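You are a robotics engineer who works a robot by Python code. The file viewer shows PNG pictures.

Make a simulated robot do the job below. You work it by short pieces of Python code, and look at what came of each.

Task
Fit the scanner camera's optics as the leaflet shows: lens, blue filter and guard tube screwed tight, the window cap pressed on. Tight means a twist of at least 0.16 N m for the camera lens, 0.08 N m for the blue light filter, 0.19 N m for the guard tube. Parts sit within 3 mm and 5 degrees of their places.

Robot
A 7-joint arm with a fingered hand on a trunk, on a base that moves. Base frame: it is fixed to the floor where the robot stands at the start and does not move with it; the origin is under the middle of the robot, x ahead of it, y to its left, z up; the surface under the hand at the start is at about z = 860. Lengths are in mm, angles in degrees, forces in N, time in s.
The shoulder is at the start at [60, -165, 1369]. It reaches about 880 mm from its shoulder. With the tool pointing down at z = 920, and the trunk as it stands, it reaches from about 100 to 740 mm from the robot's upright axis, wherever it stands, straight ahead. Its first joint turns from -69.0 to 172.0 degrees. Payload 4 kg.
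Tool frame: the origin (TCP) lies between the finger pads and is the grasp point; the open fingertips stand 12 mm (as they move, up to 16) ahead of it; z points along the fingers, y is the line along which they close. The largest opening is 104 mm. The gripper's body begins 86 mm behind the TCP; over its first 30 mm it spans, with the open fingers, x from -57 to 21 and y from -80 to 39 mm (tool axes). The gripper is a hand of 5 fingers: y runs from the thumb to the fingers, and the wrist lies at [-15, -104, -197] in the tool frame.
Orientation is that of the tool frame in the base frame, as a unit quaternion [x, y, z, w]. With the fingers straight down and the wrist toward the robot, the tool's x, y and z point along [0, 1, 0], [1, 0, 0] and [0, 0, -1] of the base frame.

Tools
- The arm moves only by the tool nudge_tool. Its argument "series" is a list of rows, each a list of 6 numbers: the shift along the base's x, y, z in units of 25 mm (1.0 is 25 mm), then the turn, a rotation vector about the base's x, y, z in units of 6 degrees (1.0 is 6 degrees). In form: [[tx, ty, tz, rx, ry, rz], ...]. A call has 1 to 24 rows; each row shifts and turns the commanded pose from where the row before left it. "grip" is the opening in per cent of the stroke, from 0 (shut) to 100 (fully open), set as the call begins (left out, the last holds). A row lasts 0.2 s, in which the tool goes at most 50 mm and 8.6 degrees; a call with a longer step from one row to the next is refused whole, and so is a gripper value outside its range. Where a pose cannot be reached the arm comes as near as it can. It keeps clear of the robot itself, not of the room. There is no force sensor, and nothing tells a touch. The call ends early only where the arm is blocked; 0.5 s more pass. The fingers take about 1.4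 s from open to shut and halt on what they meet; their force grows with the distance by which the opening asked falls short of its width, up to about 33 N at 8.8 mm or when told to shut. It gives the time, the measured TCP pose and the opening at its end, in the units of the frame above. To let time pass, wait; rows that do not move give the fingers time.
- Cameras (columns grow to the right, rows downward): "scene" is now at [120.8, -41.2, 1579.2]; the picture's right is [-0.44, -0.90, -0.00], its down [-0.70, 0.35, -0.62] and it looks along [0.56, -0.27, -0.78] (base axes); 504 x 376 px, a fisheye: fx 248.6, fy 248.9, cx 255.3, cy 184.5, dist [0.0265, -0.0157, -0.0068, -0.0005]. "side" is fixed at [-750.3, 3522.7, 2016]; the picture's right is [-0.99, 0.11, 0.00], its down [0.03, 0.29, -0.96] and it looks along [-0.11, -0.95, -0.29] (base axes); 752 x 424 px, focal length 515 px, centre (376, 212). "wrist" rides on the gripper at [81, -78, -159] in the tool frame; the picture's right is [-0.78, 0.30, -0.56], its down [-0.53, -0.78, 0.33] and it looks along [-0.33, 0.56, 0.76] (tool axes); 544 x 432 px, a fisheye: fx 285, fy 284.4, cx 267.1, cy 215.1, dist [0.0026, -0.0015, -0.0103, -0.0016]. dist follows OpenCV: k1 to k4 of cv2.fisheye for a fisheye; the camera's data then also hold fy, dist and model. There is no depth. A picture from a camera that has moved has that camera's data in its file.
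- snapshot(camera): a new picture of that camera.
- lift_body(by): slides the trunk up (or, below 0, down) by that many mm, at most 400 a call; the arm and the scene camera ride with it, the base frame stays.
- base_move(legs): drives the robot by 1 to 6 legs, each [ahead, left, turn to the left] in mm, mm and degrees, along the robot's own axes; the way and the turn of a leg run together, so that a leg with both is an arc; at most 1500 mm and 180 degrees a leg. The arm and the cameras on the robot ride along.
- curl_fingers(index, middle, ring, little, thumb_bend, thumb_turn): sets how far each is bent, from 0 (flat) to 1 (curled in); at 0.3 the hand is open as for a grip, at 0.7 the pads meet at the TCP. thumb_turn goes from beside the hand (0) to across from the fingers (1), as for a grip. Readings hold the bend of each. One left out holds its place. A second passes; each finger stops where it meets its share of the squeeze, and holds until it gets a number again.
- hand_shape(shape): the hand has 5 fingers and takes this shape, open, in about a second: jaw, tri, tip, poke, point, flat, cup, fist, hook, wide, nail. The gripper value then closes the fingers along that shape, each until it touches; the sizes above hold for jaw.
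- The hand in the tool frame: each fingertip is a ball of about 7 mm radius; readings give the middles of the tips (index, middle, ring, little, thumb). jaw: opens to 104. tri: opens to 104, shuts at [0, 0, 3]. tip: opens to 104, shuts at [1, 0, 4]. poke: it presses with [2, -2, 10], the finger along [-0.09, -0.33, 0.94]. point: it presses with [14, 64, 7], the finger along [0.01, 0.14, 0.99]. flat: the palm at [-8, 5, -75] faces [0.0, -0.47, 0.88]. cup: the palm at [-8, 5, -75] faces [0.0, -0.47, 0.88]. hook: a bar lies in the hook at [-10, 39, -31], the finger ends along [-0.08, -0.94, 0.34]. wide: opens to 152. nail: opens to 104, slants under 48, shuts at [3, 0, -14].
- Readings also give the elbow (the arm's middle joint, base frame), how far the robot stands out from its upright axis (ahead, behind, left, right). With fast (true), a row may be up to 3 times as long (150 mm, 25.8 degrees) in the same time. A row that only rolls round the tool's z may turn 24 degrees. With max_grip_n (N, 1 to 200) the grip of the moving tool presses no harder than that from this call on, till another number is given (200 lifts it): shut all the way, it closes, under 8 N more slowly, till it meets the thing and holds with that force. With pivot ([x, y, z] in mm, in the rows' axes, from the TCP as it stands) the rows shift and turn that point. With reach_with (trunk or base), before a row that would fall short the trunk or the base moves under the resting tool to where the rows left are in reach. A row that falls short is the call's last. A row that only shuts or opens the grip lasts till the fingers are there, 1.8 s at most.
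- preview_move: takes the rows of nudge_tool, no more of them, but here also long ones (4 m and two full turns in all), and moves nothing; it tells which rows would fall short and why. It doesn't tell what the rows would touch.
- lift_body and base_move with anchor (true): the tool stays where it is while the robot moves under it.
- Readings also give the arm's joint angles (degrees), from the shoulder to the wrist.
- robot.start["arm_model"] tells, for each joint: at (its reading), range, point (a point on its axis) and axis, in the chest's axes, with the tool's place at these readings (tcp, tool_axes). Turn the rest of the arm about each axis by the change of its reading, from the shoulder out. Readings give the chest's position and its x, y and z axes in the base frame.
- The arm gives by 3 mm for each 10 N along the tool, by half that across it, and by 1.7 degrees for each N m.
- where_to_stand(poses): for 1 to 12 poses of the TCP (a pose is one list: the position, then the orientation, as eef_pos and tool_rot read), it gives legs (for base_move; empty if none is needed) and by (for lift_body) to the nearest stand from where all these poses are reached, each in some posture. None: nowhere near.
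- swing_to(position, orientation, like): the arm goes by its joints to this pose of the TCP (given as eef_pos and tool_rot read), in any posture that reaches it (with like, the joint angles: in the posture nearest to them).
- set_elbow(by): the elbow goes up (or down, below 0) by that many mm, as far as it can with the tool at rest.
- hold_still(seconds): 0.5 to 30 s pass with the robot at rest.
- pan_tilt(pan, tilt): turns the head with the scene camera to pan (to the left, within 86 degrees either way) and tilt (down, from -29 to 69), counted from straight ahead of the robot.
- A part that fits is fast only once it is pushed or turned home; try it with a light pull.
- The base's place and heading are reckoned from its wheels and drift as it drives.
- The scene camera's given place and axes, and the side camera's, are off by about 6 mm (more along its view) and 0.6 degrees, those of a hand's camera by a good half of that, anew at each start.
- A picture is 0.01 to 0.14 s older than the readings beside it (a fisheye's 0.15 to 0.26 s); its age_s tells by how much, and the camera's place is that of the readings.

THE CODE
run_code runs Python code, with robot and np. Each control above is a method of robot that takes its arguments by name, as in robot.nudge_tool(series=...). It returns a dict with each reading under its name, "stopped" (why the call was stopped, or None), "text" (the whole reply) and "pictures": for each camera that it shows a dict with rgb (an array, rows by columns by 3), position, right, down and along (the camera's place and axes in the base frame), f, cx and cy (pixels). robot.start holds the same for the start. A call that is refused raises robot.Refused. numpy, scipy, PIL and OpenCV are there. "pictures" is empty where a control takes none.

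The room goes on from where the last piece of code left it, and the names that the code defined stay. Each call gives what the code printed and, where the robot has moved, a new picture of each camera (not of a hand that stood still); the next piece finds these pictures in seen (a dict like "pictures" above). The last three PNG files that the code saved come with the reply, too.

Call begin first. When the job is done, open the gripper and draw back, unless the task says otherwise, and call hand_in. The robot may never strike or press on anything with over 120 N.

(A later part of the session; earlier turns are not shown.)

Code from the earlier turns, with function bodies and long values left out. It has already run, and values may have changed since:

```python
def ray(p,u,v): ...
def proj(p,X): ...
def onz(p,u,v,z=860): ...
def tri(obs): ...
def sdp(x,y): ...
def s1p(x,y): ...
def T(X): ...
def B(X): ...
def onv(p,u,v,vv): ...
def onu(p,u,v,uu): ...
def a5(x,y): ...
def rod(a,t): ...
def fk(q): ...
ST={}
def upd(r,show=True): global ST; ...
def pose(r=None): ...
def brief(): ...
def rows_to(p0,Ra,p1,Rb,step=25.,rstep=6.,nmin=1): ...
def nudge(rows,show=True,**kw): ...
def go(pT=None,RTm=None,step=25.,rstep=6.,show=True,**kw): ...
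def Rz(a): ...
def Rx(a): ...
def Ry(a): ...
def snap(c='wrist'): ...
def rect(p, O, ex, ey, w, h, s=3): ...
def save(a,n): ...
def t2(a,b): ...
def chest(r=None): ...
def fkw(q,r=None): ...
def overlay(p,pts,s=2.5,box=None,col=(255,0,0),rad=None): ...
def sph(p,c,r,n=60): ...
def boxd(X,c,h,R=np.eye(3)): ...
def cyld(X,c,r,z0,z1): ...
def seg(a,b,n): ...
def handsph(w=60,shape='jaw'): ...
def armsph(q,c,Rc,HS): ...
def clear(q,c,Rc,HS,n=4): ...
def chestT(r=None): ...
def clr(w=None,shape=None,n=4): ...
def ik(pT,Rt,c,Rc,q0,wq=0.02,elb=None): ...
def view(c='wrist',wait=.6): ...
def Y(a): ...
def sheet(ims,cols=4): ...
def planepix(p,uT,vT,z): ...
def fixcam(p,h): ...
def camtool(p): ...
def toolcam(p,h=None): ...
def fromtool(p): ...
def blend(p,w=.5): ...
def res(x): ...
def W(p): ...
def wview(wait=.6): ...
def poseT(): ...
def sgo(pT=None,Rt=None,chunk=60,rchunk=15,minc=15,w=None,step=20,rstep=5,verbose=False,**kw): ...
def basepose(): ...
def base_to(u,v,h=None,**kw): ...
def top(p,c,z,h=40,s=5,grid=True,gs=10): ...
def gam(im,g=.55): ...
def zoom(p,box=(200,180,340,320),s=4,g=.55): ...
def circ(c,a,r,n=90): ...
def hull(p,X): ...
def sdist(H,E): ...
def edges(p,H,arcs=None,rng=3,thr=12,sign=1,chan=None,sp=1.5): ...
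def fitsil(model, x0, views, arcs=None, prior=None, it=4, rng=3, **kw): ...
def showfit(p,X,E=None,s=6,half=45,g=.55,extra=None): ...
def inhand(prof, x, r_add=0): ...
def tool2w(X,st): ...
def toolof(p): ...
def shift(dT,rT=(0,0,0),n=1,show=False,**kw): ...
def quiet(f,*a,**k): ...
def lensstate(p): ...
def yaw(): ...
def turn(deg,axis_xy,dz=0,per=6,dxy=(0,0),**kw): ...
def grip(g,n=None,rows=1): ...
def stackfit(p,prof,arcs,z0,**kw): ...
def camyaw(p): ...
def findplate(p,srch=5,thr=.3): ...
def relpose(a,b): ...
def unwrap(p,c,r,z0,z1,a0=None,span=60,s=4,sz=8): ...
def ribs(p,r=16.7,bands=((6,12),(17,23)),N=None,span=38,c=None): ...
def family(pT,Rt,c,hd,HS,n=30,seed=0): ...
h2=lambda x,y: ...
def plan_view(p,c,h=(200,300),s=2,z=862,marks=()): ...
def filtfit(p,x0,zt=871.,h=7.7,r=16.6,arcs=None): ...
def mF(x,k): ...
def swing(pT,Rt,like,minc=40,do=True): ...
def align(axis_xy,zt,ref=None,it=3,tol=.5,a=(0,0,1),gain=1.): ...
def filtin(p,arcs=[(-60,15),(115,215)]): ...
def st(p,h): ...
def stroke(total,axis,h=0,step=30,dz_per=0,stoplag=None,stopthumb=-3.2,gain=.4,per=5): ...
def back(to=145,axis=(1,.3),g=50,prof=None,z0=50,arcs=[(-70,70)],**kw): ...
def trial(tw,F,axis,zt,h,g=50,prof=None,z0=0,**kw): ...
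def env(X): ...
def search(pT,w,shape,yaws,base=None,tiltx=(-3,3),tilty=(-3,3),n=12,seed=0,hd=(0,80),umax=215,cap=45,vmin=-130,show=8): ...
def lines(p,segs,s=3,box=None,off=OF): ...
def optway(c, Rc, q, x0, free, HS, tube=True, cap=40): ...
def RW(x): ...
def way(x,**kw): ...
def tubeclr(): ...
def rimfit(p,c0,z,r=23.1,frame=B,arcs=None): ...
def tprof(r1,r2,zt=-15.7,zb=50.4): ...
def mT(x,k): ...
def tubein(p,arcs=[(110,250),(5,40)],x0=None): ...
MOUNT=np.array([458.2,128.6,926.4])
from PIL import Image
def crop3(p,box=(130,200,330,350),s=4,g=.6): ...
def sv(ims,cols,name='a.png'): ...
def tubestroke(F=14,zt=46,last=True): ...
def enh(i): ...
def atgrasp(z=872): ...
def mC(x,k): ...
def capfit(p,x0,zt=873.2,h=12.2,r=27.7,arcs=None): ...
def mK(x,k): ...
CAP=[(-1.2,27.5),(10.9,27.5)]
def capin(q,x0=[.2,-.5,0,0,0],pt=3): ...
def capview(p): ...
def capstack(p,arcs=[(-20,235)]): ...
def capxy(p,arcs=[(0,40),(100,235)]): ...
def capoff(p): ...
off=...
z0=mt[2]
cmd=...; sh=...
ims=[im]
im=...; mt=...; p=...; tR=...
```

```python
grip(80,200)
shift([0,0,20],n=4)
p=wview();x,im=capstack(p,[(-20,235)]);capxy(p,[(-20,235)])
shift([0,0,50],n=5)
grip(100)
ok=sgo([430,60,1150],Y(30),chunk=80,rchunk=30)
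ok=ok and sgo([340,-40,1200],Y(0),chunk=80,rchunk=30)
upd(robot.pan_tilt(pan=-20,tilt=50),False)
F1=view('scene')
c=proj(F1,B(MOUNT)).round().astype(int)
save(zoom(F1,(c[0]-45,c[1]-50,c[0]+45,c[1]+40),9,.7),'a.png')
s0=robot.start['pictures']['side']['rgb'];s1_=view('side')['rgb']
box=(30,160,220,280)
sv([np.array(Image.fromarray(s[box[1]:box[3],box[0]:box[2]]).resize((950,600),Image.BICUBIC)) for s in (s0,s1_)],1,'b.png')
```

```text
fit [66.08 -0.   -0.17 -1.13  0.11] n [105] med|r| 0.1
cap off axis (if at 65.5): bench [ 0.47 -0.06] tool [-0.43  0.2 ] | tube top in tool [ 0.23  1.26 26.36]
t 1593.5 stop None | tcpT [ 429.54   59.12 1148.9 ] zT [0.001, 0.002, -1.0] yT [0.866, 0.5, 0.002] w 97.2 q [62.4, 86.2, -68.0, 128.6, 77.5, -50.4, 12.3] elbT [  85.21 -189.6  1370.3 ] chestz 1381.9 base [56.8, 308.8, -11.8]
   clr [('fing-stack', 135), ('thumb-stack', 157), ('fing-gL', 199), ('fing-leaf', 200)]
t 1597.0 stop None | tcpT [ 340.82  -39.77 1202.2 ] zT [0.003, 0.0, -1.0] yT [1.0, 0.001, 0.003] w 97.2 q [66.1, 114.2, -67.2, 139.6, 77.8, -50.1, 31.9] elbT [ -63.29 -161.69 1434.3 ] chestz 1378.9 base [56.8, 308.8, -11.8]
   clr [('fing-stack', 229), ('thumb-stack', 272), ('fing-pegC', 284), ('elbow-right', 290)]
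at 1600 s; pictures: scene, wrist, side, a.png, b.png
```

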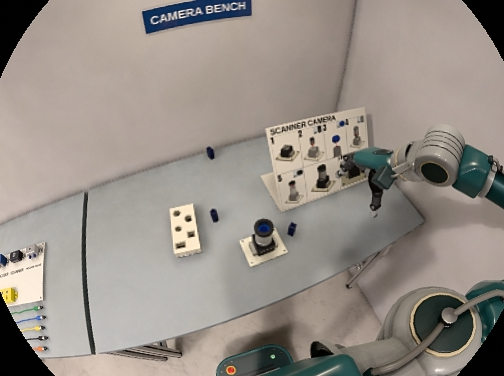

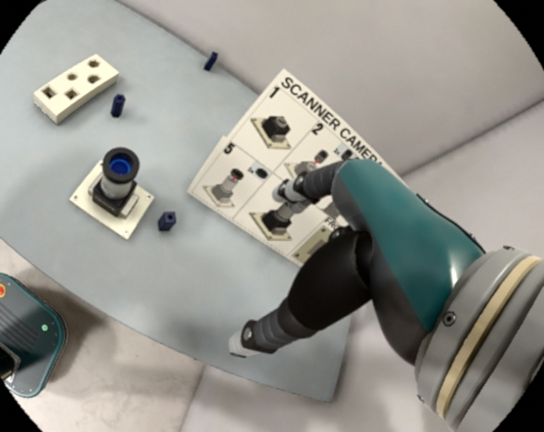

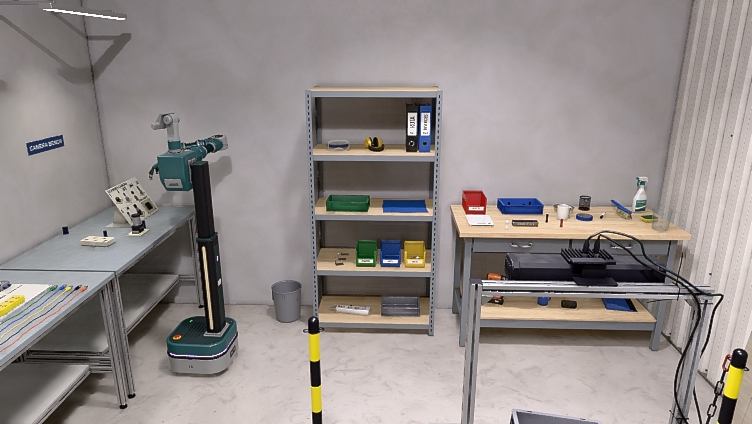

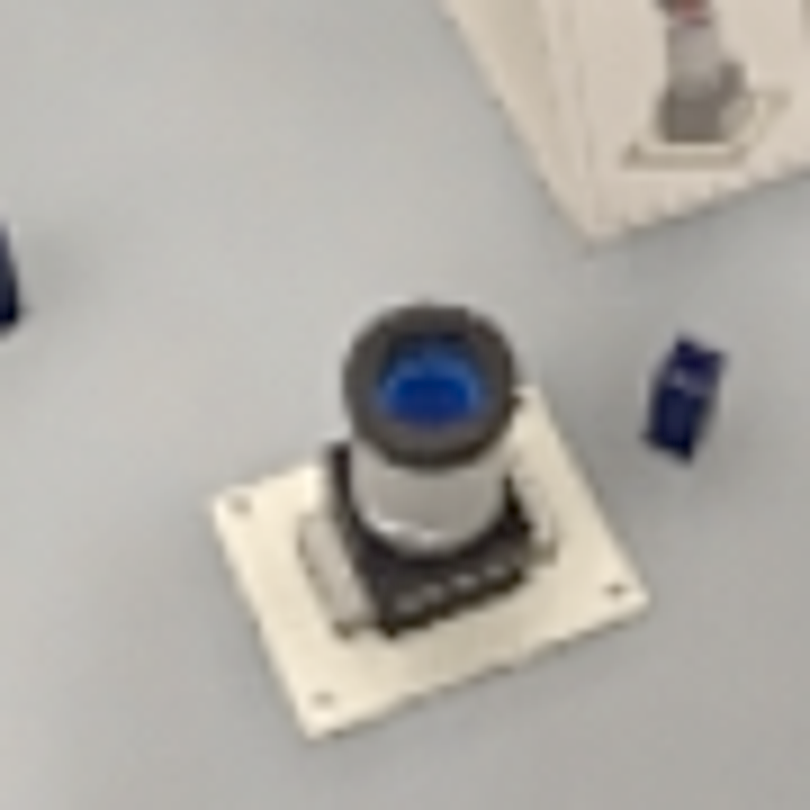

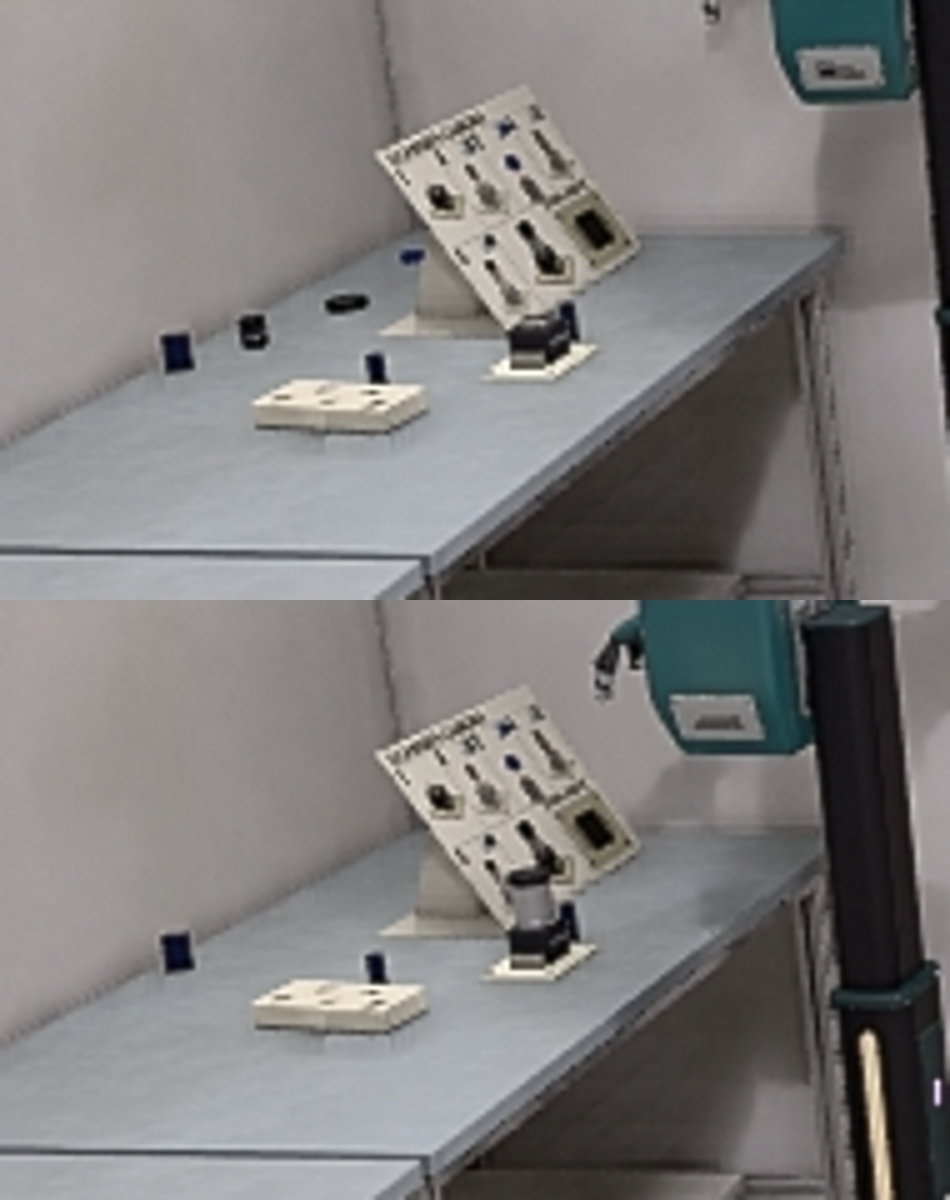

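Request:
hand_in()

```text
Handed in.
```

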